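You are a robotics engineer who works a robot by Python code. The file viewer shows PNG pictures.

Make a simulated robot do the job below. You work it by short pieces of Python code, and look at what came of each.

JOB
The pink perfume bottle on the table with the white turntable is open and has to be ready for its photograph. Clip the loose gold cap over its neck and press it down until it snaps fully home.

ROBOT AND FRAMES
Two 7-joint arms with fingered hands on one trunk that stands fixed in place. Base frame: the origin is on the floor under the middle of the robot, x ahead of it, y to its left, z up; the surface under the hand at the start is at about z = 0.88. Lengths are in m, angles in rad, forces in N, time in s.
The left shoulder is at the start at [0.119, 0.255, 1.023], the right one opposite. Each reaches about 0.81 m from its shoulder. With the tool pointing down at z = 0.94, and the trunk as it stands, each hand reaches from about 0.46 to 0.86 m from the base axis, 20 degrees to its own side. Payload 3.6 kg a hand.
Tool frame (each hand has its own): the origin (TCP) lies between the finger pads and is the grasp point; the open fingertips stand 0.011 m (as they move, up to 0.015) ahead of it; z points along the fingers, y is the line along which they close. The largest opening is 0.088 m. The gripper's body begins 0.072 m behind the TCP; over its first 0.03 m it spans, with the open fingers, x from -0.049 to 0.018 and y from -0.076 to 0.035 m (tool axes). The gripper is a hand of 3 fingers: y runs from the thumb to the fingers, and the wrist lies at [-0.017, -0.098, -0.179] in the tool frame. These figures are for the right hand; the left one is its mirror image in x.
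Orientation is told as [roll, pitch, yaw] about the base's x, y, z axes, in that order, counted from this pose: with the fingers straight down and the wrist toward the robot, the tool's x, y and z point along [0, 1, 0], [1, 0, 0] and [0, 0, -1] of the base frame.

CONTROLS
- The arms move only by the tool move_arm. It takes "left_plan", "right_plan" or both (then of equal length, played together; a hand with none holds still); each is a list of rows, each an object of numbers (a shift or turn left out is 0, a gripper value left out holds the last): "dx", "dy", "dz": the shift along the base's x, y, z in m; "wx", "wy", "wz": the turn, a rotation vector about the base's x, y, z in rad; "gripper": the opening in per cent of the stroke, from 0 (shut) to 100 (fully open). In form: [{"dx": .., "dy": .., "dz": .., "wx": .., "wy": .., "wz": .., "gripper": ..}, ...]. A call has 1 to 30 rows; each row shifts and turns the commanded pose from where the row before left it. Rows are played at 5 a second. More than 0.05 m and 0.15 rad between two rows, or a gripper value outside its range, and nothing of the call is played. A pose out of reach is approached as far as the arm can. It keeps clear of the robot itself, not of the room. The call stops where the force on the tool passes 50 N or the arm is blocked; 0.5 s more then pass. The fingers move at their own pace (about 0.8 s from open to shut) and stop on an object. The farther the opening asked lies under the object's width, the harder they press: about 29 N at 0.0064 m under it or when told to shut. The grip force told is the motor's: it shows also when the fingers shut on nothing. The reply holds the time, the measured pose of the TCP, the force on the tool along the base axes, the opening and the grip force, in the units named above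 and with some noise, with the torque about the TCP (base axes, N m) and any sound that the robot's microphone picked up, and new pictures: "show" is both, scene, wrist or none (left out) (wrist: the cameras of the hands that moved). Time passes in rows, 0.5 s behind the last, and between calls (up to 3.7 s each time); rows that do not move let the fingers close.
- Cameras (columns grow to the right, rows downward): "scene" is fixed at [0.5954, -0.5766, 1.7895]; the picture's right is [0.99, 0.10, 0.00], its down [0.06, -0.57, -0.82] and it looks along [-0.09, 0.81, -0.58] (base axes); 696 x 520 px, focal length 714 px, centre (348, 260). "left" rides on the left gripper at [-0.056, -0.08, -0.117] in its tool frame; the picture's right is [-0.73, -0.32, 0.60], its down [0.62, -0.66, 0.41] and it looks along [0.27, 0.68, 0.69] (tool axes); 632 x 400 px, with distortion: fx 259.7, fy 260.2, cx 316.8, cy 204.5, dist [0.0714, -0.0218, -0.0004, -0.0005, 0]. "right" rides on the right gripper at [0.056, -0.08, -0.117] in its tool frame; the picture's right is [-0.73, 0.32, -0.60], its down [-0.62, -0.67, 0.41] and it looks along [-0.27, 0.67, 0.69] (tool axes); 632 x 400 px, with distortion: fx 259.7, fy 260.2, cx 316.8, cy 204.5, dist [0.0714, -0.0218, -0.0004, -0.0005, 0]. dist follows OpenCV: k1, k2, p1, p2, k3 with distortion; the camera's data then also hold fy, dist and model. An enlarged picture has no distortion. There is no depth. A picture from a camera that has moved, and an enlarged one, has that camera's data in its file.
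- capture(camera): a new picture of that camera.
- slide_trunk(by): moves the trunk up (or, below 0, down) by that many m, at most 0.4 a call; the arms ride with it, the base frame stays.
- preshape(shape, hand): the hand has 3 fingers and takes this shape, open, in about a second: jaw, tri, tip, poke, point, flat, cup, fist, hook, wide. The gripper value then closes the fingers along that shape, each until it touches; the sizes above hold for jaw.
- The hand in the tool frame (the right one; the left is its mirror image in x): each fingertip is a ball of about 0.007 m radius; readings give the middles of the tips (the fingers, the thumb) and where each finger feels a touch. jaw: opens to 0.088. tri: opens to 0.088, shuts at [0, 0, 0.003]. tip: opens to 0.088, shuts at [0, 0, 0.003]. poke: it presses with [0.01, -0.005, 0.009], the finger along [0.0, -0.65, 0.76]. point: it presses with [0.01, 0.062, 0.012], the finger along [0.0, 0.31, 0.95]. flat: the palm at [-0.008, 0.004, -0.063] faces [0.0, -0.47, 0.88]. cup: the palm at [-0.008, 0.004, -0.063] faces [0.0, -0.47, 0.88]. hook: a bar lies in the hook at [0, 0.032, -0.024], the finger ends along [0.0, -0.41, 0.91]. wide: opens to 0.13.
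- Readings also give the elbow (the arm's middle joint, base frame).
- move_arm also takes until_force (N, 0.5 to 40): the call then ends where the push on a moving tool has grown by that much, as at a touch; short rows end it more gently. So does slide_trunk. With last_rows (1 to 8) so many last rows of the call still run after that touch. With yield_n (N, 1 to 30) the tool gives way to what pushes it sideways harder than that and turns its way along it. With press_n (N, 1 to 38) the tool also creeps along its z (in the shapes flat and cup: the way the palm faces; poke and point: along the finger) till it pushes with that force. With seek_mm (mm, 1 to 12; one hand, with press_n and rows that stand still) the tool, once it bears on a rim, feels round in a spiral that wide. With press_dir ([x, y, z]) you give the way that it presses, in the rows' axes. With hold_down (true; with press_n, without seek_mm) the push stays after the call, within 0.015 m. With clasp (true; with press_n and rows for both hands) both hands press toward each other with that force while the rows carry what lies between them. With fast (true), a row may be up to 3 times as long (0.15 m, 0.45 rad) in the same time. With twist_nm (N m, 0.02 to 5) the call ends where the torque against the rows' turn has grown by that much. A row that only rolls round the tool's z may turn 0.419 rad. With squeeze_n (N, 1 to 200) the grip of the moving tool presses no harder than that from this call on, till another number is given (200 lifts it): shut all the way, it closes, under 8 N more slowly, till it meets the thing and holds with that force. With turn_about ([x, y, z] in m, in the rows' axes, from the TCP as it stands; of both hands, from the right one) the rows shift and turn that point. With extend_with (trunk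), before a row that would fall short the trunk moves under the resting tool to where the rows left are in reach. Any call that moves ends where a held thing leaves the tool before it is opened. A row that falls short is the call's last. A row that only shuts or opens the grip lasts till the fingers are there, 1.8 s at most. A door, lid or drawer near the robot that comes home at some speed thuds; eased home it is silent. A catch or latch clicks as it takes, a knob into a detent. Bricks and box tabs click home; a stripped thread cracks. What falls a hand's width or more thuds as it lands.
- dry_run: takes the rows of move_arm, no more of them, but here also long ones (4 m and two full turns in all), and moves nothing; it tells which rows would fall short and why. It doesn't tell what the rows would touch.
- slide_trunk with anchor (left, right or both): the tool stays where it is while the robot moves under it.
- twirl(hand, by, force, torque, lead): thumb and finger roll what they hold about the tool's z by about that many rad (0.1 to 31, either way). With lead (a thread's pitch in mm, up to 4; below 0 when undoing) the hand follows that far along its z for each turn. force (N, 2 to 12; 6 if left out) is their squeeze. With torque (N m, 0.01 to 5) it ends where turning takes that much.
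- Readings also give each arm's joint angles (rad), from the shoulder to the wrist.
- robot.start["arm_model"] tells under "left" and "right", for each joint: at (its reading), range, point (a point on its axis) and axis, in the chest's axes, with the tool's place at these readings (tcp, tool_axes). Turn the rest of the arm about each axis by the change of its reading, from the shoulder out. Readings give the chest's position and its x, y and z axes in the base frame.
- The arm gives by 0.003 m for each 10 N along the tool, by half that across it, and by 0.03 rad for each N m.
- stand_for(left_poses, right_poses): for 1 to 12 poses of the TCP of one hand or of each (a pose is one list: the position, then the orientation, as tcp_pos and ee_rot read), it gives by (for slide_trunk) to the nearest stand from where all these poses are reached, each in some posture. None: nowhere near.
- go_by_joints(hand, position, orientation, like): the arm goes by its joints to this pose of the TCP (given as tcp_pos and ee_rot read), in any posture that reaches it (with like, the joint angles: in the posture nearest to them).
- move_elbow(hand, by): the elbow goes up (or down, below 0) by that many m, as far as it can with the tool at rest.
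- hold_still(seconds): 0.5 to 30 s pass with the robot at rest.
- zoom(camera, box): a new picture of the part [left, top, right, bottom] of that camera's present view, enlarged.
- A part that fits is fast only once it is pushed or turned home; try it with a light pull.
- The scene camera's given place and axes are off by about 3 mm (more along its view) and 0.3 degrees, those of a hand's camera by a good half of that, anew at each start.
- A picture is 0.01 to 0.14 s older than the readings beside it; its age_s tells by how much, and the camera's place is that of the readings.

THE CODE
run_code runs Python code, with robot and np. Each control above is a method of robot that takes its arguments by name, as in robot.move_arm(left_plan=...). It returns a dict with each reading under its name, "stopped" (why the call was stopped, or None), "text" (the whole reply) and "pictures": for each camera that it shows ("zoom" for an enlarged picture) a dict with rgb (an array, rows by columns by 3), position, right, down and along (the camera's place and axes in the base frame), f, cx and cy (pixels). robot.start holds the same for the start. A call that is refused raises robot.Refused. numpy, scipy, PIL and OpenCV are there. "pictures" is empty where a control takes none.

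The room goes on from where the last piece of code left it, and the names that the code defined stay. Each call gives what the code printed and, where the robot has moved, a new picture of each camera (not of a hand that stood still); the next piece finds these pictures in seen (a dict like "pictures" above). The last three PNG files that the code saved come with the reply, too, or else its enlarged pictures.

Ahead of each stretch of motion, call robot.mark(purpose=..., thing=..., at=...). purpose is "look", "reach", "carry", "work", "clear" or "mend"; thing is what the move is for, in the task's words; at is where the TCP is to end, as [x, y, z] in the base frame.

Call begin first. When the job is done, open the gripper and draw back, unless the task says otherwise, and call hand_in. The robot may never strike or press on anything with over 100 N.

Request:
begin()

```text
The code runs in /workdir/runs/start0.
time: 0.0
left_tcp_pos: [0.4043, 0.4329, 1.2105]
left_ee_rot: [-0.001, 0.004, -0.001]
left_wrist_force: [0.3, 0.1, -0.3]
left_wrist_torque: [0.04, 0.0, -0.03]
left_gripper_width: 0.0876
left_finger_force: 0.1
left_shape: jaw
left_fingertips: [[-0.0101, 0.0505, 0.0019], [0.0104, 0.0512, 0.0031], [0.0002, -0.0509, 0.0005]]
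left_joint angles: [2.873, 1.211, -1.482, 1.628, 1.749, -2.016, 0.463]
left_elbow: [0.1871, 0.5363, 1.1416]
right_tcp_pos: [0.4129, 0.0208, 1.1887]
right_ee_rot: [-0.002, 0.0, -0.001]
right_wrist_force: [-0.3, -0.9, -0.2]
right_wrist_torque: [0.02, 0.0, -0.01]
right_gripper_width: 0.0875
right_finger_force: 0.0
right_shape: jaw
right_fingertips: [[0.0096, 0.051, 0.0036], [-0.0105, 0.0508, 0.0027], [0.0001, -0.0508, 0.0011]]
right_joint angles: [2.553, 0.082, -1.134, 1.539, -1.504, 2.014, -1.655]
right_elbow: [0.3456, -0.2557, 1.2389]
trunk travel left (down, up): [-0.169, 0.588]
chest position: [0.1024, 0.0014, 1.027]
chest axes: [[0.9651, -0.0006, -0.2618], [0.0002, 1.0, -0.0013], [0.2618, 0.0012, 0.9651]]
at 0 s; pictures: scene, right, left
```

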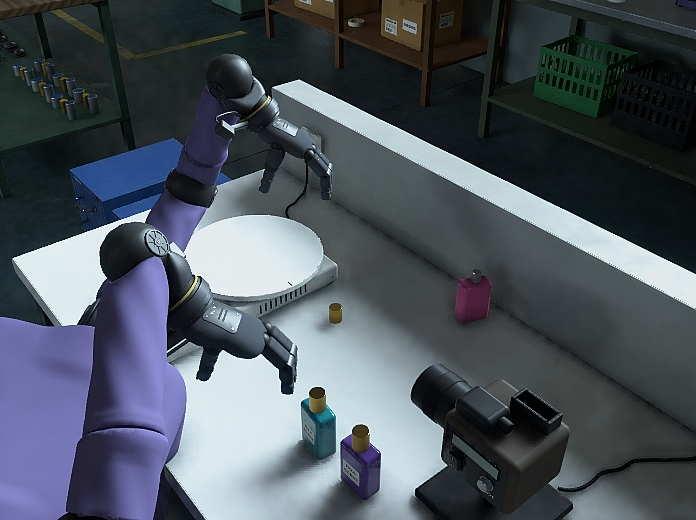

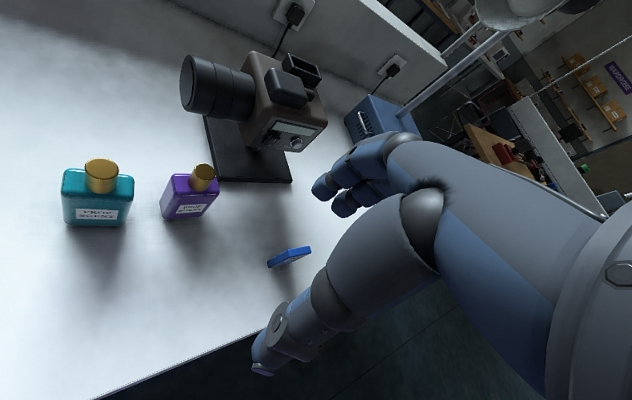

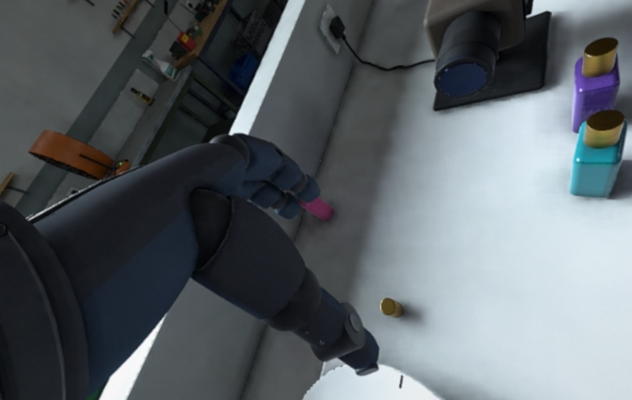

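```python
import numpy as np, cv2
from PIL import Image
print(robot.start.keys())
for k,p in robot.start['pictures'].items():
    print(k,{a:(b if a!='rgb' else b.shape) for a,b in p.items()})
print(robot.start['arm_model'])
Z={}
Z['bottle']=robot.zoom(camera='scene',box=[430,255,520,335])['pictures']['zoom']
Z['cap']=robot.zoom(camera='scene',box=[300,285,370,340])['pictures']['zoom']
Z['other']=robot.zoom(camera='scene',box=[280,380,410,505])['pictures']['zoom']
for k,p in Z.items():
    print(k,{a:(b if a!='rgb' else b.shape) for a,b in p.items()})
    Image.fromarray(p['rgb']).save(k+'.png')
```

```text
dict_keys(['stopped', 'text', 'time', 'left_tcp_pos', 'left_ee_rot', 'left_wrist_force', 'left_wrist_torque', 'left_gripper_width', 'left_finger_force', 'left_shape', 'left_fingertips', 'left_joint angles', 'left_elbow', 'right_tcp_pos', 'right_ee_rot', 'right_wrist_force', 'right_wrist_torque', 'right_gripper_width', 'right_finger_force', 'right_shape', 'right_fingertips', 'right_joint angles', 'right_elbow', 'trunk travel left (down, up)', 'chest position', 'chest axes', 'pictures', 'arm_model'])
scene {'position': array([ 0.5954, -0.5766,  1.7895]), 'right': array([0.9945, 0.1047, 0.    ]), 'down': array([ 0.0602, -0.5723, -0.8178]), 'along': array([-0.0856,  0.8133, -0.5755]), 'f': 714.3, 'cx': 348.0, 'cy': 260.0, 'age_s': 0.108, 'rgb': (520, 696, 3)}
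right {'position': array([0.3341, 0.0759, 1.304 ]), 'right': array([ 0.3194, -0.735 ,  0.5982]), 'down': array([-0.6656, -0.6233, -0.4106]), 'along': array([ 0.6745, -0.267 , -0.6882]), 'f': 259.7, 'cx': 316.8, 'cy': 204.5, 'fy': 260.2, 'dist': array([ 0.0714, -0.0218, -0.0004, -0.0005,  0.    ]), 'model': 'radial', 'age_s': 0.11, 'rgb': (400, 632, 3)}
left {'position': array([0.3247, 0.3753, 1.3278]), 'right': array([-0.3195, -0.7357, -0.5972]), 'down': array([-0.666 ,  0.6226, -0.4107]), 'along': array([ 0.6741,  0.2665, -0.689 ]), 'f': 259.7, 'cx': 316.8, 'cy': 204.5, 'fy': 260.2, 'dist': array([ 0.0714, -0.0218, -0.0004, -0.0005,  0.    ]), 'model': 'radial', 'age_s': 0.117, 'rgb': (400, 632, 3)}
{'left': {'at': [2.87351, 1.21178, -1.48213, 1.62769, 1.74812, -2.0162, 0.46181], 'range': [[-1.15192, 2.96706], [-0.40143, 2.56563], [-2.56563, 2.56563], [0.03491, 2.51327], [-2.86234, 2.86234], [-2.00713, 2.00713], [-3.00197, 3.00197]], 'point': [[0.016, 0.1852, 0.0005], [0.016, 0.2532, 0.0005], [0.0246, 0.3408, 0.0324], [0.0492, 0.535, 0.1336], [0.0662, 0.5244, 0.2282], [0.0961, 0.4454, 0.4048], [0.1397, 0.4454, 0.3712]], 'axis': [[0.0004, -1.0, -0.0013], [-0.9652, -0.0007, 0.2614], [-0.0915, -0.9358, -0.3403], [0.9831, -0.0305, -0.1803], [-0.1529, 0.4038, -0.902], [-0.2722, -0.8946, -0.3543], [-0.7915, -0.0012, 0.6112]], 'slides': [False, False, False, False, False, False, False], 'tcp': [0.2378, 0.4289, 0.2581], 'tool_axes': [[-0.0001, 1.0, 0.0018], [0.9645, -0.0003, 0.2643], [0.2643, 0.0018, -0.9644]]}, 'right': {'at': [2.55411, 0.08255, -1.13446, 1.53868, -1.50517, 2.01359, -1.65405], 'range': [[-1.15192, 2.96706], [-0.40143, 2.56563], [-2.56563, 2.56563], [0.03491, 2.51327], [-2.86234, 2.86234], [-2.00713, 2.00713], [-3.00197, 3.00197]], 'point': [[0.0162, -0.188, 0.0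], [0.0162, -0.256, -0.0001], [0.0676, -0.2638, 0.0777], [0.1785, -0.2556, 0.2679], [0.1677, -0.176, 0.3216], [0.1102, 0.0002, 0.3849], [0.1537, 0.0003, 0.3513]], 'axis': [[0.0004, -1.0, -0.0013], [0.8343, 0.001, -0.5513], [0.5494, -0.0833, 0.8314], [-0.7752, -0.4221, 0.47], [-0.2939, 0.8996, 0.323], [-0.6088, 0.0843, -0.7888], [0.7917, 0.0017, -0.6109]], 'slides': [False, False, False, False, False, False, False], 'tcp': [0.2519, 0.0173, 0.2383], 'tool_axes': [[-0.0006, 1.0, 0.002], [0.9643, 0.0001, 0.2646], [0.2646, 0.0021, -0.9643]]}}
bottle {'position': array([ 0.5954, -0.5766,  1.7895]), 'right': array([0.9945, 0.1047, 0.    ]), 'down': array([ 0.0602, -0.5723, -0.8178]), 'along': array([-0.0856,  0.8133, -0.5755]), 'f': 4643.2, 'cx': -477.5, 'cy': 32.5, 'age_s': 0.108, 'rgb': (520, 696, 3)}
cap {'position': array([ 0.5954, -0.5766,  1.7895]), 'right': array([0.9945, 0.1047, 0.    ]), 'down': array([ 0.0602, -0.5723, -0.8178]), 'along': array([-0.0856,  0.8133, -0.5755]), 'f': 6753.8, 'cx': 470.9, 'cy': -236.4, 'age_s': 0.108, 'rgb': (520, 696, 3)}
other {'position': array([ 0.5954, -0.5766,  1.7895]), 'right': array([0.9945, 0.1047, 0.    ]), 'down': array([ 0.0602, -0.5723, -0.8178]), 'along': array([-0.0856,  0.8133, -0.5755]), 'f': 2971.7, 'cx': 360.5, 'cy': -499.2, 'age_s': 0.108, 'rgb': (520, 696, 3)}
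at 0 s; pictures: bottle.png, cap.png, other.png
```

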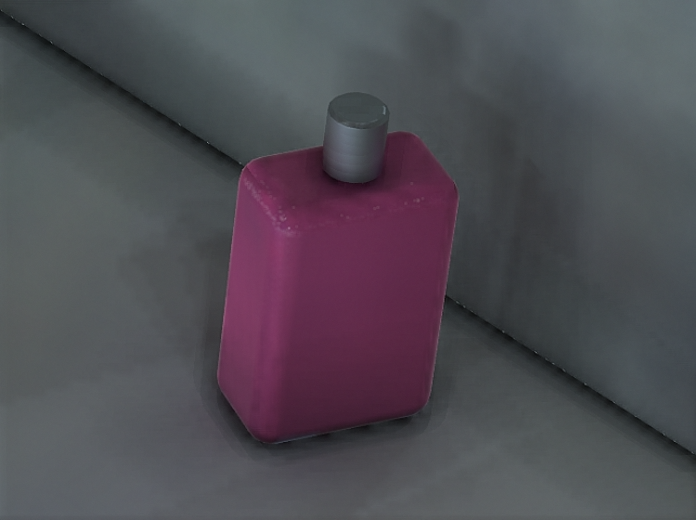

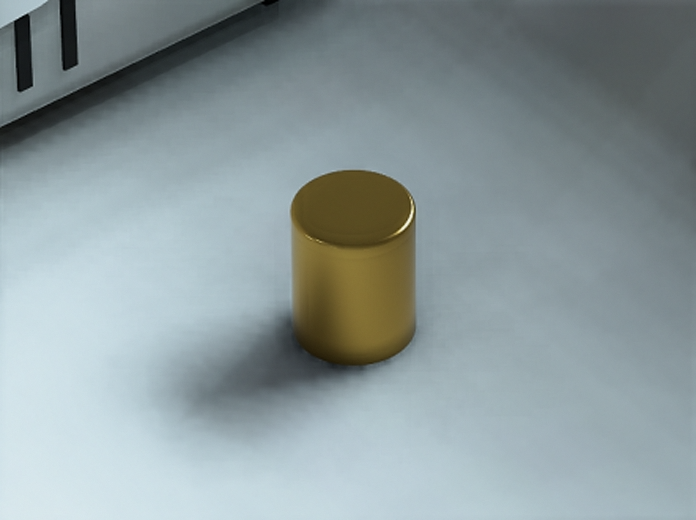

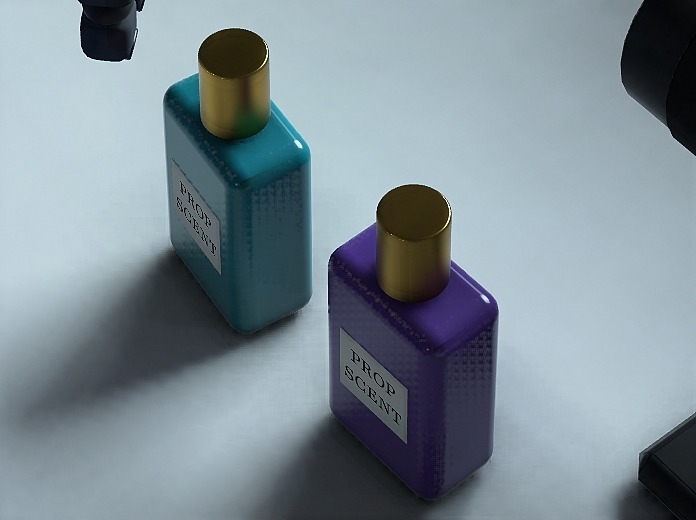

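```python
def ray(p,u,v):
    if 'dist' in p and p.get('dist') is not None:
        K=np.array([[p['f'],0,p['cx']],[0,p['fy'],p['cy']],[0,0,1]])
        x,y=cv2.undistortPoints(np.array([[[u,v]]],float),K,np.array(p['dist'])).ravel()
    else:
        x,y=(u-p['cx'])/p['f'],(v-p['cy'])/p['f']
    d=np.array(p['right'])*x+np.array(p['down'])*y+np.array(p['along'])
    return np.array(p['position']),d/np.linalg.norm(d)
def onz(p,u,v,z):
    o,d=ray(p,u,v); return o+d*(z-o[2])/d[2]
def proj(p,X):
    X=np.atleast_2d(X)-np.array(p['position'])
    c=np.stack([X@p['right'],X@p['down'],X@p['along']],1)
    if 'dist' in p and p.get('dist') is not None:
        K=np.array([[p['f'],0,p['cx']],[0,p['fy'],p['cy']],[0,0,1]])
        return cv2.projectPoints(c,np.zeros(3),np.zeros(3),K,np.array(p['dist']))[0].reshape(-1,2)
    return np.stack([p['cx']+p['f']*c[:,0]/c[:,2],p['cy']+p['f']*c[:,1]/c[:,2]],1)
def tri(*rs):
    A=np.zeros((3,3));b=np.zeros(3)
    for o,d in rs:
        M=np.eye(3)-np.outer(d,d);A+=M;b+=M@o
    X=np.linalg.solve(A,b)
    return X,[np.linalg.norm(np.cross(X-o,d)) for o,d in rs]
Z['lcap']=robot.zoom(camera='left',box=[360,282,430,334])['pictures']['zoom']
Z['lbot']=robot.zoom(camera='left',box=[280,180,360,240])['pictures']['zoom']
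Z['rother']=robot.zoom(camera='right',box=[50,120,230,250])['pictures']['zoom']
for k in ['lcap','lbot','rother']:
    p=Z[k]
    print(k,{a:(b if a!='rgb' else b.shape) for a,b in p.items()})
    Image.fromarray(p['rgb']).save(k+'.png')
S=robot.start['pictures']['scene']
for n,uv in dict(capbase=(335,320),bottlebase=(472,318),wall1=(430,257),wall2=(520,324),wall0=(330,197),wall3=(690,432)).items():
    print(n,onz(S,*uv,0.88))
```

```text
lcap {'position': array([0.3247, 0.3753, 1.3278]), 'right': array([-0.3195, -0.7357, -0.5972]), 'down': array([-0.666 ,  0.6226, -0.4107]), 'along': array([ 0.6741,  0.2665, -0.689 ]), 'f': 2015.4, 'cx': -281.2, 'cy': -590.7, 'age_s': 0.117, 'rgb': (396, 632, 3)}
lbot {'position': array([0.3247, 0.3753, 1.3278]), 'right': array([-0.3195, -0.7357, -0.5972]), 'down': array([-0.666 ,  0.6226, -0.4107]), 'along': array([ 0.6741,  0.2665, -0.689 ]), 'f': 1716.7, 'cx': 294.8, 'cy': 161.6, 'age_s': 0.117, 'rgb': (396, 632, 3)}
rother {'position': array([0.3341, 0.0759, 1.304 ]), 'right': array([ 0.3194, -0.735 ,  0.5982]), 'down': array([-0.6656, -0.6233, -0.4106]), 'along': array([ 0.6745, -0.267 , -0.6882]), 'f': 802.1, 'cx': 840.5, 'cy': 256.7, 'age_s': 0.11, 'rgb': (396, 632, 3)}
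capbase [0.45613188 0.50109054 0.88      ]
bottlebase [0.72565348 0.53565771 0.88      ]
wall1 [0.64041429 0.73935815 0.88      ]
wall2 [0.81866928 0.52700488 0.88      ]
wall0 [0.38586269 0.97931755 0.88      ]
wall3 [1.07233555 0.27779462 0.88      ]
at 0 s; pictures: lcap.png, lbot.png, rother.png
```

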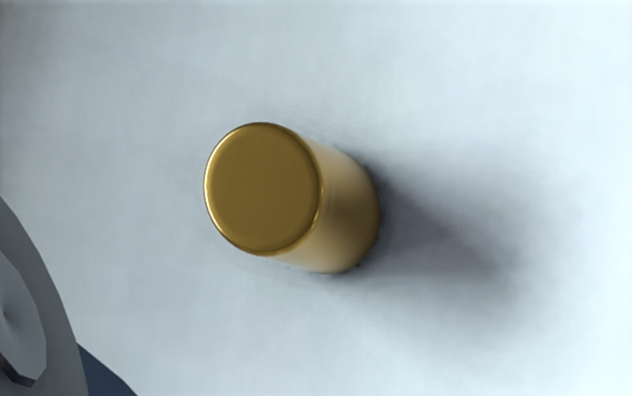

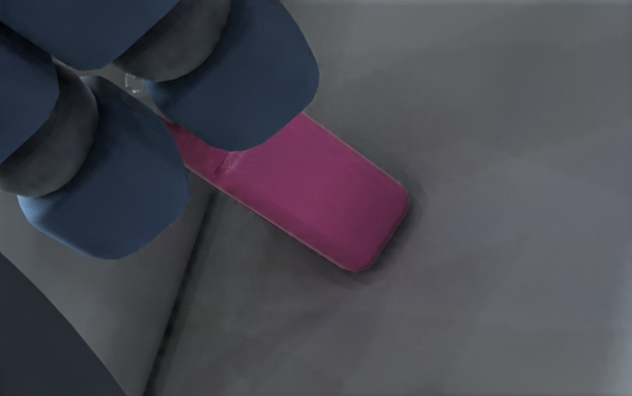

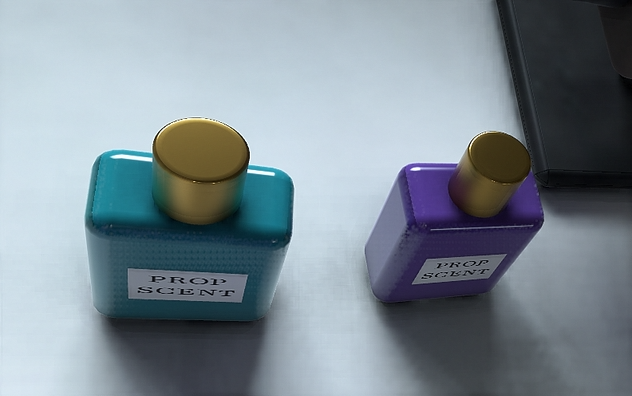

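```python
ct=tri(ray(Z['cap'],353,208),ray(Z['lcap'],263,188));print('cap top',ct)
cb=tri(ray(Z['cap'],354,326),ray(Z['lcap'],324,211));print('cap bottom',cb)
print('cap dia', 124/6753.8*np.dot(ct[0]-S['position'],S['along']))
tt=tri(ray(Z['other'],233,53),ray(Z['rother'],201,149));print('teal top',tt)
pt=tri(ray(Z['other'],414,212),ray(Z['rother'],499,157));print('purple top',pt)
print('teal dia', 71/2971.7*np.dot(tt[0]-S['position'],S['along']))
print('teal capbase',tri(ray(Z['other'],235,114),ray(Z['rother'],198,193)))
print('purple capbase',tri(ray(Z['other'],414,274),ray(Z['rother'],479,193)))
for z in [0.87,0.875,0.88]:
    print(z)
    for uv in [(218,385),(262,446),(430,412)]:
        print('  bottle corner',onz(Z['bottle'],*uv,z))
    for uv in [(412,197),(362,277)]:
        print('  bottle corner L',onz(Z['lbot'],*uv,z))
    print('  wall',onz(Z['bottle'],0,12,z),onz(Z['bottle'],696,456,z),onz(Z['lbot'],145,396,z),onz(Z['lbot'],215,193,z))
for z in np.arange(0.96,1.01,0.005):
    print(round(z,3),onz(Z['bottle'],358,110,z))
```

```text
cap top (array([0.45879817, 0.5009103 , 0.91427909]), [np.float64(0.0014430925623017381), np.float64(0.0014430925623017553)])
cap bottom (array([0.4586269 , 0.50117563, 0.88237662]), [np.float64(0.0013875286968031415), np.float64(0.0013875286968032827)])
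cap dia 0.025552061493649664
teal top (array([0.46998175, 0.183112  , 1.00470309]), [np.float64(0.0017069464887056916), np.float64(0.001706946488705879)])
purple top (array([0.54198186, 0.11639826, 1.0033975 ]), [np.float64(0.0015886463658718124), np.float64(0.0015886463658719306)])
teal dia 0.025809628866122564
teal capbase (array([0.47007143, 0.18277952, 0.97328826]), [np.float64(0.0017294051993391314), np.float64(0.0017294051993390971)])
purple capbase (array([0.54224825, 0.11582658, 0.97190553]), [np.float64(0.0013544404890779645), np.float64(0.0013544404890779346)])
0.87
  bottle corner [0.69337361 0.5562676  0.87      ]
  bottle corner [0.70623755 0.52823802 0.87      ]
  bottle corner [0.75814881 0.54995984 0.87      ]
  bottle corner L [0.72068227 0.5173777  0.87      ]
  bottle corner L [0.70630447 0.54824883 0.87      ]
  wall [0.6217799  0.75242126 0.87      ] [0.83759924 0.53734328 0.87      ] [0.72837907 0.64993288 0.87      ] [0.78798917 0.58894175 0.87      ]
0.875
  bottle corner [0.69284086 0.55010737 0.875     ]
  bottle corner [0.70563484 0.5222302  0.875     ]
  bottle corner [0.75726382 0.5438339  0.875     ]
  bottle corner L [0.71635744 0.51582596 0.875     ]
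  bottle corner L [0.70213667 0.54635992 0.875     ]
  wall [0.62163645 0.74519439 0.875     ] [0.83628223 0.53128595 0.875     ] [0.72397017 0.6469334  0.875     ] [0.78292922 0.58660839 0.875     ]
0.88
  bottle corner [0.6923081  0.54394713 0.88      ]
  bottle corner [0.70503214 0.51622238 0.88      ]
  bottle corner [0.75637884 0.53770796 0.88      ]
  bottle corner L [0.7120326  0.51427421 0.88      ]
  bottle corner L [0.69796886 0.544471   0.88      ]
  wall [0.62149301 0.73796752 0.88      ] [0.83496521 0.52522862 0.88      ] [0.71956127 0.64393391 0.88      ] [0.77786927 0.58427504 0.88      ]
0.96 [0.7282491  0.58157085 0.96      ]
0.965 [0.72744832 0.57458971 0.965     ]
0.97 [0.72664755 0.56760857 0.97      ]
0.975 [0.72584677 0.56062743 0.975     ]
0.98 [0.72504599 0.55364629 0.98      ]
0.985 [0.72424521 0.54666516 0.985     ]
0.99 [0.72344443 0.53968402 0.99      ]
0.995 [0.72264365 0.53270288 0.995     ]
1.0 [0.72184288 0.52572174 1.        ]
1.005 [0.7210421 0.5187406 1.005    ]
1.01 [0.72024132 0.51175946 1.01      ]
at 0 s; pictures: none, as the robot has not moved
```

```python
from scipy.spatial.transform import Rotation as Rot
def onplane(p,u,v,n,c):
    o,d=ray(p,u,v); n=np.array(n,float); return o+d*(c-o@n)/(d@n)
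print('wall top',onplane(S,272,88,[1,1,0],1.36),onplane(S,696,306,[1,1,0],1.36))
print('tt base',onz(S,337,280,0.882),onz(S,170,362,0.882))
for z in (0.92,0.935,0.95):
    print('tt top',z,onz(S,323,255,z),onz(S,255,298,z),onz(S,255,215,z), onz(S,300,283,z))
Z['tt']=robot.zoom(camera='scene',box=[160,190,400,370])['pictures']['zoom']
Image.fromarray(Z['tt']['rgb']).save('tt.png')
cur=np.array(robot.start['left_tcp_pos'])
def row(d=(0,0,0),w=(0,0,0),g=None):
    r=dict(dx=float(d[0]),dy=float(d[1]),dz=float(d[2]),wx=float(w[0]),wy=float(w[1]),wz=float(w[2]))
    if g is not None: r['gripper']=float(g)
    return r
cap=np.array([0.458,0.501,0.903]); neck=np.array([0.723,0.540,0.991])
for yaw in (0,0.3,0.5,0.75):
    pts=[cap+[0,0,0.06],cap,cap+[0,0,0.06],neck+[-0.1,0,0.06],neck+[0,0,0.05],neck+[0,0,0.0]]
    rows=[];p=cur
    for i,q in enumerate(pts):
        rows.append(row(q-p,(0,0,yaw if i==0 else 0)));p=q
    r=robot.dry_run(left_plan=rows)
    print(yaw,r['text'])
```

```text
wall top [0.21918409 1.14081591 1.09779997] [1.0345161  0.3254839  1.10467866]
tt base [0.44491368 0.63006306 0.882     ] [0.16958722 0.34821284 0.882     ]
tt top 0.92 [0.41101139 0.66504929 0.92      ] [0.29778005 0.50390477 0.92      ] [0.23219733 0.81021102 0.92      ] [0.37797804 0.56162996 0.92      ]
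tt top 0.935 [0.41419233 0.64362924 0.935     ] [0.30291438 0.48526467 0.935     ] [0.23846305 0.78628673 0.935     ] [0.38172885 0.54199402 0.935     ]
tt top 0.95 [0.41737327 0.62220918 0.95      ] [0.30804871 0.46662456 0.95      ] [0.24472877 0.76236245 0.95      ] [0.38547966 0.52235808 0.95      ]
0 left hand would fall short: row 5, 6 (row 5: the arm is stretched; short by 0.023 m and 0.0 rad; the last pose is in reach with the trunk moved by -0.05 m; with extend_with the robot looks for a place from which the rows are in reach)
left fingertips at the last pose, as now bent (base frame): [[0.773, 0.528, 0.989], [0.773, 0.548, 0.989], [0.671, 0.538, 0.991]]
0.3 left hand would fall short: row 5 (row 5: the arm is stretched; short by 0.005 m and 0.0 rad; another posture of the arm reaches the last pose; with extend_with the robot looks for a place from which the rows are in reach)
left fingertips at the last pose, as now bent (base frame): [[0.774, 0.544, 0.989], [0.768, 0.563, 0.989], [0.674, 0.523, 0.991]]
0.5 every row is in reach
left fingertips at the last pose, as now bent (base frame): [[0.772, 0.554, 0.989], [0.762, 0.571, 0.989], [0.678, 0.514, 0.991]]
0.75 every row is in reach
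left fingertips at the last pose, as now bent (base frame): [[0.766, 0.565, 0.989], [0.753, 0.58, 0.989], [0.685, 0.503, 0.991]]
at 0 s; pictures: scene, tt.png
```

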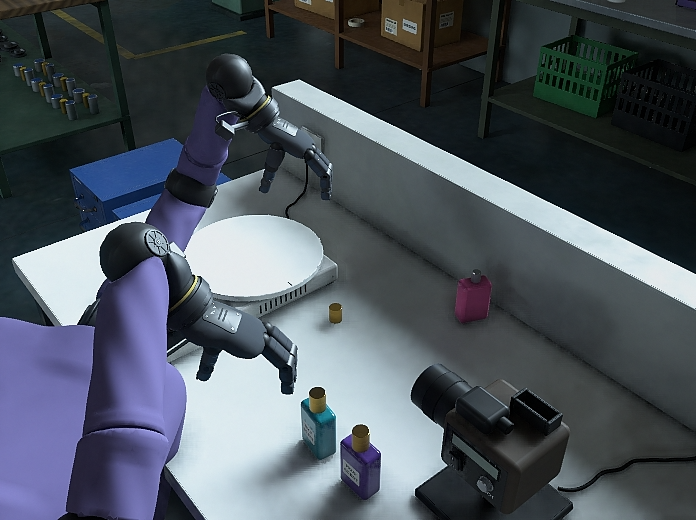

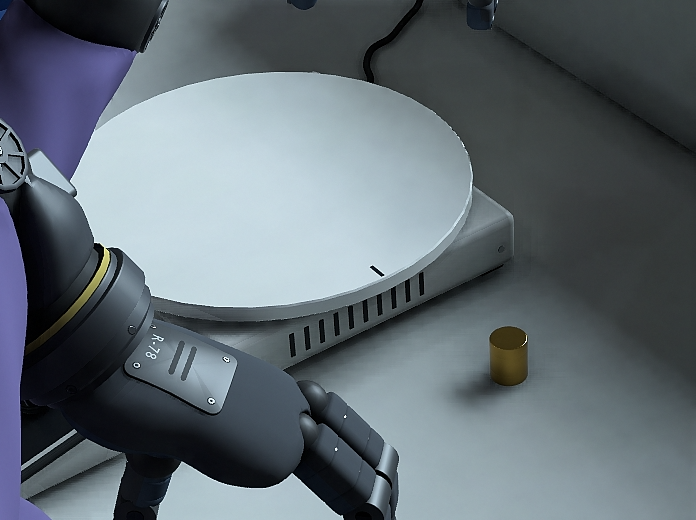

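```python
u=np.array([np.cos(0.45),np.sin(0.45),0])
for yaw in (0.5,0.65):
  for ex in (0,0.01,0.02,0.03,0.05,0.07,0.1):
    P=neck+[0,0,0.05]+u*ex
    r=robot.stand_for(left_poses=[list(cap)+[0,0,yaw],list(P)+[0,0,yaw]])
    print(yaw,ex,r['text'])
```

```text
0.5 0 by: None
0.5 0.01 by: None
0.5 0.02 by: None
0.5 0.03 by: None
0.5 0.05 by: None
0.5 0.07 by: None
0.5 0.1 by: None
0.65 0 by: None
0.65 0.01 by: None
0.65 0.02 by: None
0.65 0.03 by: None
0.65 0.05 by: None
0.65 0.07 by: None
0.65 0.1 by: None
at 0 s; pictures: scene
```

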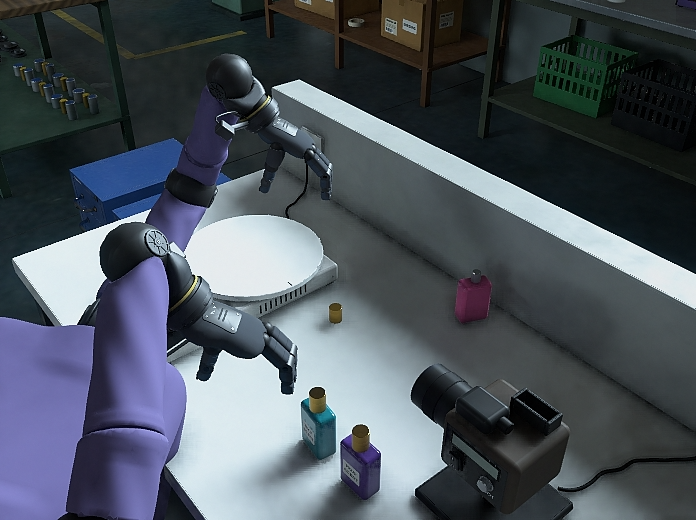

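```python
def fl(a): return [float(x) for x in a]
for yaw in (0.0,0.5):
    print('cap',yaw,robot.stand_for(left_poses=[fl(cap)+[0,0,yaw]])['text'])
    for ex in (-0.05,-0.02,0,0.02,0.05,0.1):
        P=neck+[0,0,0.05]+u*ex
        print(yaw,ex,robot.stand_for(left_poses=[fl(P)+[0,0,yaw]])['text'])
for yaw in (0.5,0.7):
  for ex in (0,0.005,0.01,0.02,0.04,0.07):
    pts=[cap+[0,0,0.06],cap,cap+[0,0,0.06],neck+[-0.1,0,0.06],neck+[0,0,0.05]+u*ex]
    rows=[];p=cur
    for i,q in enumerate(pts):
        rows.append(row(q-p,(0,0,yaw if i==0 else 0)));p=q
    r=robot.dry_run(left_plan=rows)
    print(yaw,ex,r['text'].split('\n')[0])
```

```text
cap 0.0 by: 0.0
0.0 -0.05 by: None
0.0 -0.02 by: None
0.0 0 by: None
0.0 0.02 by: None
0.0 0.05 by: None
0.0 0.1 by: None
cap 0.5 by: 0.0
0.5 -0.05 by: 0.0
0.5 -0.02 by: None
0.5 0 by: None
0.5 0.02 by: None
0.5 0.05 by: None
0.5 0.1 by: None
0.5 0 every row is in reach
0.5 0.005 left hand would fall short: row 5 (row 5: the arm is stretched; short by 0.005 m and 0.0 rad; no clear posture reaches the last pose from here; it does with the tool turned by [0.122, -0.227, 0.0] rad about the base axes; with extend_with the robot looks for a place from which the rows are in reach)
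0.5 0.01 left hand would fall short: row 5 (row 5: the arm is stretched; short by 0.011 m and 0.0 rad; no clear posture reaches the last pose from here; it does with the tool turned by [0.122, -0.227, 0.0] rad about the base axes; with extend_with the robot looks for a place from which the rows are in reach)
0.5 0.02 left hand would fall short: row 5 (row 5: the arm is stretched; short by 0.021 m and 0.0 rad; no clear posture reaches the last pose from here; it does with the tool turned by [0.506, -0.14, 0.0] rad about the base axes; with extend_with the robot looks for a place from which the rows are in reach)
0.5 0.04 left hand would fall short: row 5 (row 5: the arm is stretched; short by 0.043 m and 0.0 rad; no clear posture reaches the last pose from here; it does with the tool turned by [0.244, -0.454, 0.0] rad about the base axes; with extend_with the robot looks for a place from which the rows are in reach)
0.5 0.07 left hand would fall short: row 5 (row 5: the arm is stretched; short by 0.074 m and 0.0 rad; no clear posture reaches the last pose from here; with extend_with the robot looks for a place from which the rows are in reach)
0.7 0 every row is in reach
0.7 0.005 left hand would fall short: row 5 (row 5: the arm is stretched; short by 0.005 m and 0.0 rad; no clear posture reaches the last pose from here; it does with the tool turned by [0.175, -0.192, 0.0] rad about the base axes; with extend_with the robot looks for a place from which the rows are in reach)
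0.7 0.01 left hand would fall short: row 5 (row 5: the arm is stretched; short by 0.01 m and 0.0 rad; no clear posture reaches the last pose from here; it does with the tool turned by [0.332, -0.401, 0.0] rad about the base axes; with extend_with the robot looks for a place from which the rows are in reach)
0.7 0.02 left hand would fall short: row 5 (row 5: the arm is stretched; short by 0.021 m and 0.0 rad; no clear posture reaches the last pose from here; it does with the tool turned by [0.332, -0.401, 0.0] rad about the base axes; with extend_with the robot looks for a place from which the rows are in reach)
0.7 0.04 left hand would fall short: row 5 (row 5: the arm is stretched; short by 0.043 m and 0.0 rad; no clear posture reaches the last pose from here; it does with the tool turned by [0.332, -0.401, 0.0] rad about the base axes; with extend_with the robot looks for a place from which the rows are in reach)
0.7 0.07 left hand would fall short: row 5 (row 5: the arm is stretched; short by 0.074 m and 0.0 rad; no clear posture reaches the last pose from here; with extend_with the robot looks for a place from which the rows are in reach)
at 0 s; pictures: scene
```

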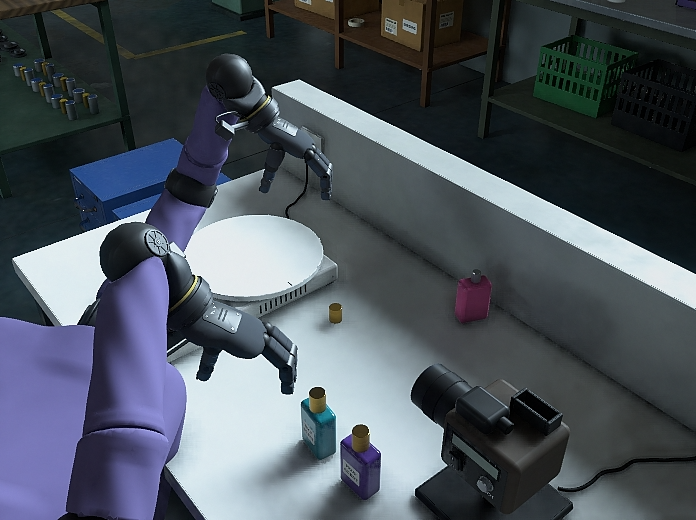

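```python
def ease(n):
    t=np.linspace(0,1,n+1); return 3*t**2-2*t**3
def path_rows(pts,w=(0,0,0),g=None,ws=None):
    pts=np.array(pts); n=len(pts)-1
    s=ease(n) if ws is None else ws
    return [row(pts[i+1]-pts[i],np.array(w)*(s[i+1]-s[i]),None if g is None else g[i]) for i in range(n)]
def bez(ctrl,n,s=None):
    from math import comb
    ctrl=np.array(ctrl,float);k=len(ctrl)-1
    s=ease(n) if s is None else s
    return np.array([sum(comb(k,j)*t**j*(1-t)**(k-j)*ctrl[j] for j in range(k+1)) for t in s])
def brief(r):
    for k in ['stopped','time','left_tcp_pos','left_ee_rot','left_wrist_force','left_wrist_torque','left_gripper_width','left_finger_force','left_fingertips','left_joint angles','left_elbow','chest position']:
        print(k,r.get(k))
YAW=0.6
hov=np.array([0.4587,0.501,0.955])
pts=bez([cur,[hov[0],hov[1],1.09],hov],11)
rows=path_rows(pts,(0,0,YAW),g=np.linspace(96,62,11))
print(max(np.linalg.norm(np.diff(pts,axis=0),axis=1)))
d=robot.dry_run(left_plan=rows);print(d['text'])
if 'every row' in d['text']:
    robot.mark(purpose='reach',thing='gold cap',at=[0.4587,0.501,0.903])
    r=robot.move_arm(left_plan=rows,show='both')
    print(r['text'])
```

```text
0.03671101719376112
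every row is in reach
left fingertips at the last pose, as now bent (base frame): [[0.506, 0.52, 0.953], [0.494, 0.536, 0.953], [0.416, 0.47, 0.955]]
time: 3.3
left_tcp_pos: [0.4586, 0.4976, 0.9567]
left_ee_rot: [-0.002, 0.001, 0.595]
left_wrist_force: [0.5, 0.3, -0.7]
left_wrist_torque: [0.01, 0.0, 0.02]
left_gripper_width: 0.0543
left_finger_force: 0.1
left_shape: jaw
left_fingertips: [[-0.0105, 0.0341, 0.003], [0.01, 0.0339, 0.0026], [0.0, -0.0343, 0.0029]]
left_joint angles: [2.391, 1.655, -1.681, 2.149, 1.208, -1.642, 0.995]
left_elbow: [0.1243, 0.5673, 1.0225]
right_tcp_pos: [0.4133, 0.0209, 1.1886]
right_ee_rot: [-0.003, 0.002, -0.001]
right_wrist_force: [-0.2, -0.1, -0.2]
right_wrist_torque: [0.03, 0.02, 0.0]
right_gripper_width: 0.0875
right_finger_force: 0.1
right_shape: jaw
right_fingertips: [[0.0096, 0.051, 0.0036], [-0.0105, 0.0508, 0.0027], [0.0001, -0.0508, 0.0011]]
right_joint angles: [2.553, 0.082, -1.134, 1.538, -1.506, 2.014, -1.656]
right_elbow: [0.3456, -0.2557, 1.2389]
left joints allow a turn about the tool's z of: [2.967, -0.698]
trunk travel left (down, up): [-0.169, 0.588]
chest position: [0.1024, 0.0014, 1.027]
chest axes: [[0.9651, -0.0004, -0.2617], [0.0, 1.0, -0.0014], [0.2617, 0.0013, 0.9651]]
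at 3 s; pictures: scene, left
```

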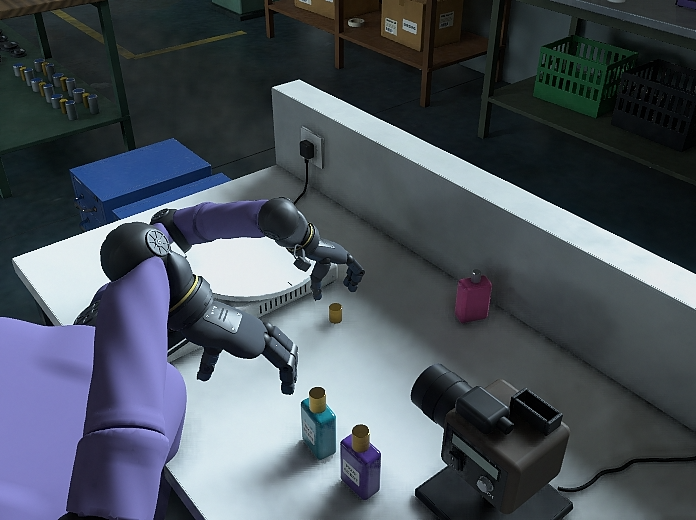

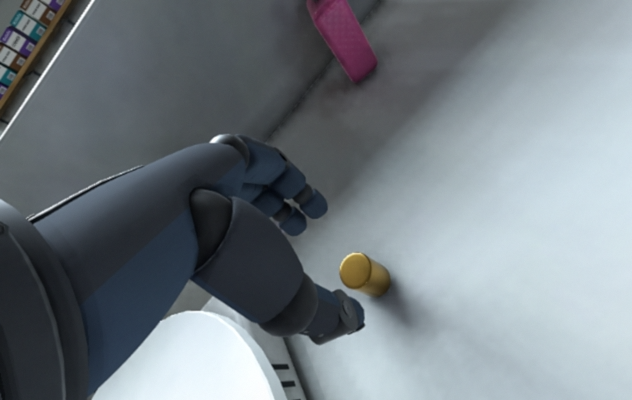

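```python
Z['lcap2']=robot.zoom(camera='left',box=[320,235,420,310])['pictures']['zoom']
Z['elb']=robot.zoom(camera='scene',box=[130,170,380,350])['pictures']['zoom']
Z['lbot2']=robot.zoom(camera='left',box=[270,0,410,95])['pictures']['zoom']
for k in ['lcap2','elb','lbot2']:
    Image.fromarray(Z[k]['rgb']).save(k+'.png')
L=seen['left']; print({a:b for a,b in L.items() if a!='rgb'})
print({a:b for a,b in Z['lcap2'].items() if a!='rgb'})
L0=robot.start['pictures']['left']
print('tt mark',tri(ray(Z['tt'],377,271),ray(L0,401,381)))
```

```text
{'position': array([0.423 , 0.4089, 1.074 ]), 'right': array([ 0.1458, -0.7881, -0.5981]), 'down': array([-0.9003,  0.145 , -0.4105]), 'along': array([ 0.4102,  0.5983, -0.6884]), 'f': 259.7, 'cx': 316.8, 'cy': 204.5, 'fy': 260.2, 'dist': array([ 0.0714, -0.0218, -0.0004, -0.0005,  0.    ]), 'model': 'radial', 'age_s': 0.107}
{'position': array([0.423 , 0.4089, 1.074 ]), 'right': array([ 0.1458, -0.7881, -0.5981]), 'down': array([-0.9003,  0.145 , -0.4105]), 'along': array([ 0.4102,  0.5983, -0.6884]), 'f': 1387.0, 'cx': 34.8, 'cy': -161.1, 'age_s': 0.107}
tt mark (array([0.36768318, 0.52156675, 0.94809566]), [np.float64(0.001923225068140447), np.float64(0.0019232250681404932)])
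at 3 s; pictures: lcap2.png, elb.png, lbot2.png
```

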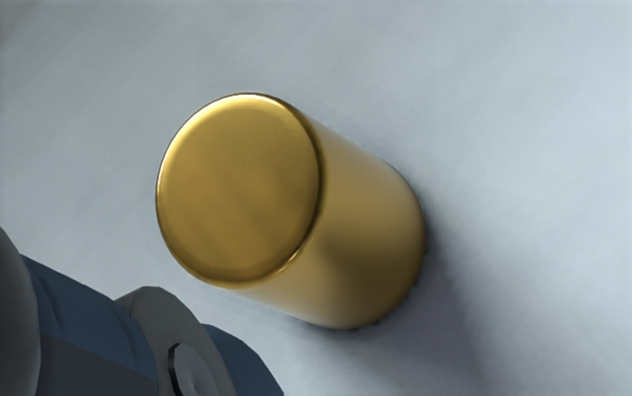

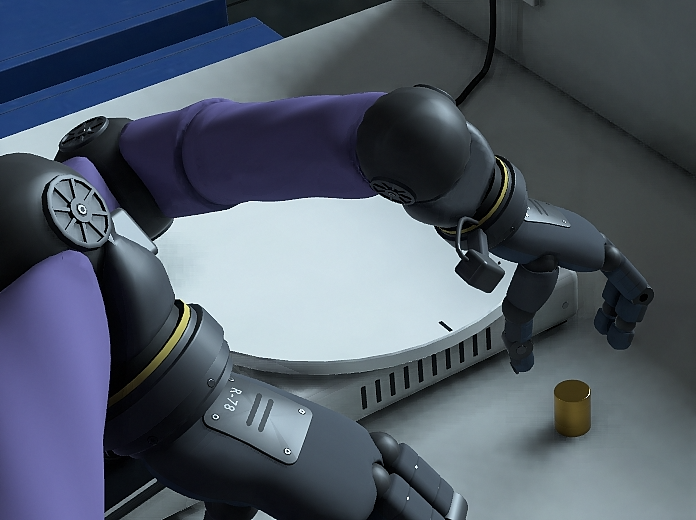

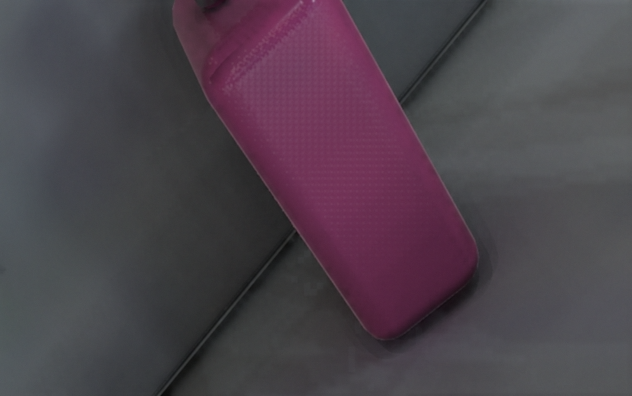

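```python
print('cap top',tri(ray(Z['cap'],353,208),ray(Z['lcap2'],240,190)), tri(ray(Z['lcap'],263,188),ray(Z['lcap2'],240,190)))
print('cap bot',tri(ray(Z['cap'],354,326),ray(Z['lcap2'],354,243)))
for z in (0.912,0.914,0.916): print(onz(Z['lcap2'],240,190,z),onz(Z['lcap2'],354,243,z-0.032))
robot.mark(purpose='reach',thing='gold cap',at=[0.4587,0.501,0.903])
r=robot.move_elbow(hand='left',by=0.06)
brief(r)
```

```text
cap top (array([0.45872751, 0.50215769, 0.9135373 ]), [np.float64(0.0016288453051883525), np.float64(0.0016288453051881817)]) (array([0.45896365, 0.50053551, 0.91822212]), [np.float64(9.656633464126954e-05), np.float64(9.656633464117672e-05)])
cap bot (array([0.45858151, 0.50121398, 0.88228026]), [np.float64(0.0013303904582363413), np.float64(0.0013303904582364482)])
[0.46049693 0.5042479  0.912     ] [0.46022536 0.50310027 0.88      ]
[0.460034   0.50307076 0.914     ] [0.45984159 0.50212913 0.882     ]
[0.45957108 0.50189363 0.916     ] [0.45945782 0.50115799 0.884     ]
stopped None
time 6.4
left_tcp_pos [0.459, 0.5, 0.9559]
left_ee_rot [-0.002, 0.003, 0.595]
left_wrist_force [-0.1, -0.6, -0.2]
left_wrist_torque [-0.01, 0.02, 0.0]
left_gripper_width 0.0543
left_finger_force 0.1
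left_fingertips [[-0.0105, 0.0341, 0.003], [0.01, 0.0339, 0.0026], [0.0, -0.0343, 0.0029]]
left_joint angles [1.03, 1.773, -0.475, 2.147, 1.299, -1.426, 1.068]
left_elbow [0.0998, 0.5634, 1.0812]
chest position [0.1032, 0.0014, 1.0293]
at 6 s; pictures: scene
```

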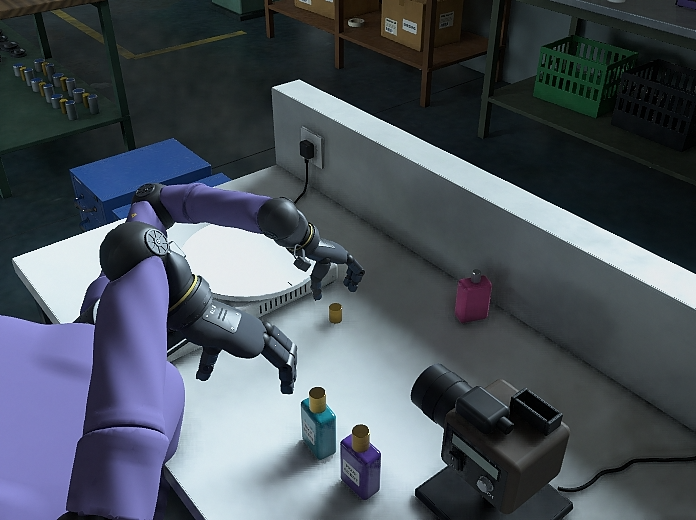

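```python
Z['lcap3']=robot.zoom(camera='left',box=[320,235,420,310])['pictures']['zoom']
p=Z['lcap3'];print({a:b for a,b in p.items() if a!='rgb'})
def circ(c,r,n=90,R=np.eye(3)):
    t=np.linspace(0,2*np.pi,n,endpoint=False)
    return np.array(c)+(np.stack([r*np.cos(t),r*np.sin(t),0*t],1)@R.T)
def draw(p,curves,name,gain=1.0):
    im=np.clip(p['rgb'].astype(float)*gain,0,255).astype(np.uint8).copy()
    for C in curves:
        for q in proj(p,C):
            if abs(q).max()<5000: cv2.circle(im,(int(round(q[0]*16)),int(round(q[1]*16))),12,(0,255,0),-1,cv2.LINE_AA,4)
    Image.fromarray(im).save(name)
c=np.array([0.4597,0.502,0.9145])
draw(p,[circ(c,0.0128,40),circ(c-[0,0,0.032],0.0128,40)],'lcap3.png')
```

```text
{'position': array([0.4238, 0.4077, 1.074 ]), 'right': array([ 0.1487, -0.7875, -0.5981]), 'down': array([-0.9011,  0.1413, -0.41  ]), 'along': array([ 0.4075,  0.5998, -0.6886]), 'f': 1387.0, 'cx': 34.8, 'cy': -161.1, 'age_s': 0.097}
at 6 s; pictures: lcap3.png
```

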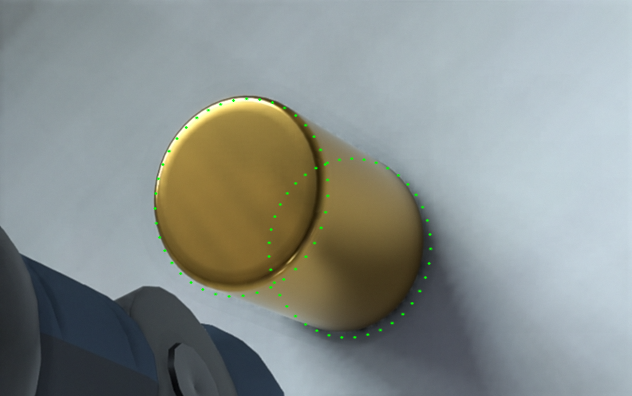

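```python
now=np.array([0.4588,0.4998,0.956])
tgt=np.array([0.4590,0.5013,0.902])
pts=bez([now,[tgt[0],tgt[1],0.93],tgt],5)
rows=path_rows(pts,(0,0,0.003),g=[62,60,58,56,54])
robot.mark(purpose='reach',thing='gold cap',at=fl(tgt))
r=robot.move_arm(left_plan=rows)
brief(r)
if r['stopped'] is None and np.linalg.norm(np.array(r['left_tcp_pos'])-tgt)<0.004:
    r=robot.move_arm(left_plan=[row(g=38),row(g=28),row(g=0),row(g=0)],show='both')
    print(r['text'])
```

```text
stopped None
time 7.8
left_tcp_pos [0.4582, 0.4996, 0.9019]
left_ee_rot [-0.001, 0.003, 0.605]
left_wrist_force [1.0, 0.6, 0.5]
left_wrist_torque [0.0, -0.01, 0.01]
left_gripper_width 0.0473
left_finger_force 0.1
left_fingertips [[-0.0099, 0.0314, 0.0027], [0.0095, 0.0307, 0.0025], [0.0002, -0.0304, 0.0031]]
left_joint angles [0.988, 1.824, -0.648, 2.203, 1.19, -1.25, 1.18]
left_elbow [0.0947, 0.5623, 1.0859]
chest position [0.103, 0.0014, 1.0293]
time: 9.9
left_tcp_pos: [0.4583, 0.4996, 0.9018]
left_ee_rot: [-0.001, 0.003, 0.605]
left_wrist_force: [1.0, 0.0, 0.2]
left_mean force: [-0.02, 0.28, 0.06]
left_wrist_torque: [0.01, -0.02, 0.02]
left_gripper_width: 0.0192
left_finger_force: 28.7
left_shape: jaw
left_fingertips: [[-0.0106, 0.0164, 0.003], [0.0098, 0.0165, 0.003], [-0.0012, -0.0162, 0.0018]]
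left_touch: [[-0.0081, 0.0117, 0.0024], [0.0076, 0.0128, 0.0024], [-0.0013, -0.0115, 0.0022]]
left_joint angles: [0.988, 1.822, -0.648, 2.203, 1.19, -1.251, 1.178]
left_elbow: [0.0947, 0.5623, 1.0859]
right_tcp_pos: [0.4132, 0.0211, 1.1883]
right_ee_rot: [-0.003, 0.002, -0.001]
right_wrist_force: [0.0, 0.4, 0.6]
right_mean force: [0.21, -0.13, -0.22]
right_wrist_torque: [-0.01, 0.02, 0.0]
right_gripper_width: 0.0875
right_finger_force: 0.1
right_shape: jaw
right_fingertips: [[0.0096, 0.051, 0.0036], [-0.0105, 0.0508, 0.0027], [0.0001, -0.0508, 0.0011]]
right_joint angles: [2.539, 0.082, -1.133, 1.546, -1.511, 2.014, -1.651]
right_elbow: [0.3456, -0.2526, 1.2384]
left joints allow a turn about the tool's z of: [2.443, -0.698]
trunk travel left (down, up): [-0.169, 0.588]
chest position: [0.103, 0.0014, 1.0293]
chest axes: [[0.9662, -0.0004, -0.2578], [0.0, 1.0, -0.0014], [0.2578, 0.0014, 0.9662]]
at 10 s; pictures: scene, left
```

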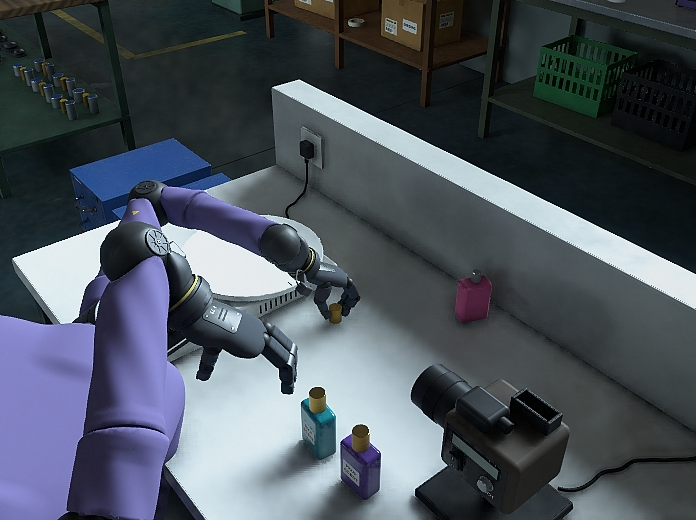

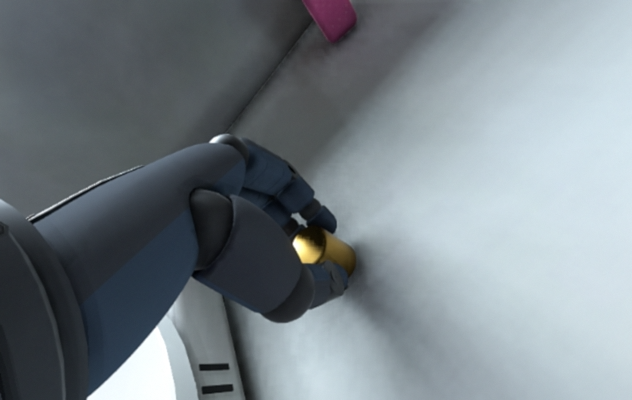

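```python
G=r
Z['g_s']=robot.zoom(camera='scene',box=[300,275,380,335])['pictures']['zoom']
Z['g_l']=robot.zoom(camera='left',box=[270,200,400,300])['pictures']['zoom']
R0=np.array([[0,1,0],[1,0,0],[0,0,-1]],float).T
def toolR(rpy): return Rot.from_euler('xyz',rpy).as_matrix()@R0
T=np.array(G['left_touch'])[:,:2]
A=np.c_[2*T,np.ones(3)];sol=np.linalg.solve(A,(T**2).sum(1));print('centre',sol[:2],'r',np.sqrt(sol[2]+sol[0]**2+sol[1]**2))
T=np.array(G['left_fingertips'])[:,:2]
A=np.c_[2*T,np.ones(3)];sol=np.linalg.solve(A,(T**2).sum(1));print('centre',sol[:2],'r',np.sqrt(sol[2]+sol[0]**2+sol[1]**2))
Rg=toolR(G['left_ee_rot']);Pg=np.array(G['left_tcp_pos'])
cc=Pg+Rg@np.array([sol[0],sol[1],0]);print(cc)
for k in ('g_s','g_l'):
    draw(Z[k],[circ([cc[0],cc[1],0.9143],0.0128,40),circ([cc[0],cc[1],0.8823],0.0128,40)],k+'.png',1.3)
for z in (1.02,1.03):
  for ex in (0,0.005,0.01,0.015):
    pts=[Pg+[0.02,0,0.08],np.array([0.62,0.52,z]),np.array([0.7233,0.539,z])+u*ex,np.array([0.7233,0.539,0.99])+u*ex]
    rows=[];p=Pg
    for i,q in enumerate(pts):
        rows.append(row(q-p));p=q
    d=robot.dry_run(left_plan=rows)
    print(z,ex,d['text'].split('\n')[0])
```

```text
centre [0.0004946  0.00162255] r 0.013244697875141957
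centre [-0.00032773  0.00170673] r 0.01792796083404506
[0.45989018 0.50030116 0.90179521]
1.02 0 every row is in reach
1.02 0.005 every row is in reach
1.02 0.01 every row is in reach
1.02 0.015 left hand would fall short: row 3 (row 3: the arm is stretched; short by 0.007 m and 0.0 rad; another posture of the arm reaches the last pose; with extend_with the robot looks for a place from which the rows are in reach)
1.03 0 every row is in reach
1.03 0.005 every row is in reach
1.03 0.01 left hand would fall short: row 3 (row 3: the arm is stretched; short by 0.006 m and 0.0 rad; another posture of the arm reaches the last pose; with extend_with the robot looks for a place from which the rows are in reach)
1.03 0.015 left hand would fall short: row 3 (row 3: the arm is stretched; short by 0.011 m and 0.0 rad; another posture of the arm reaches the last pose; with extend_with the robot looks for a place from which the rows are in reach)
at 10 s; pictures: scene, g_s.png, g_l.png
```

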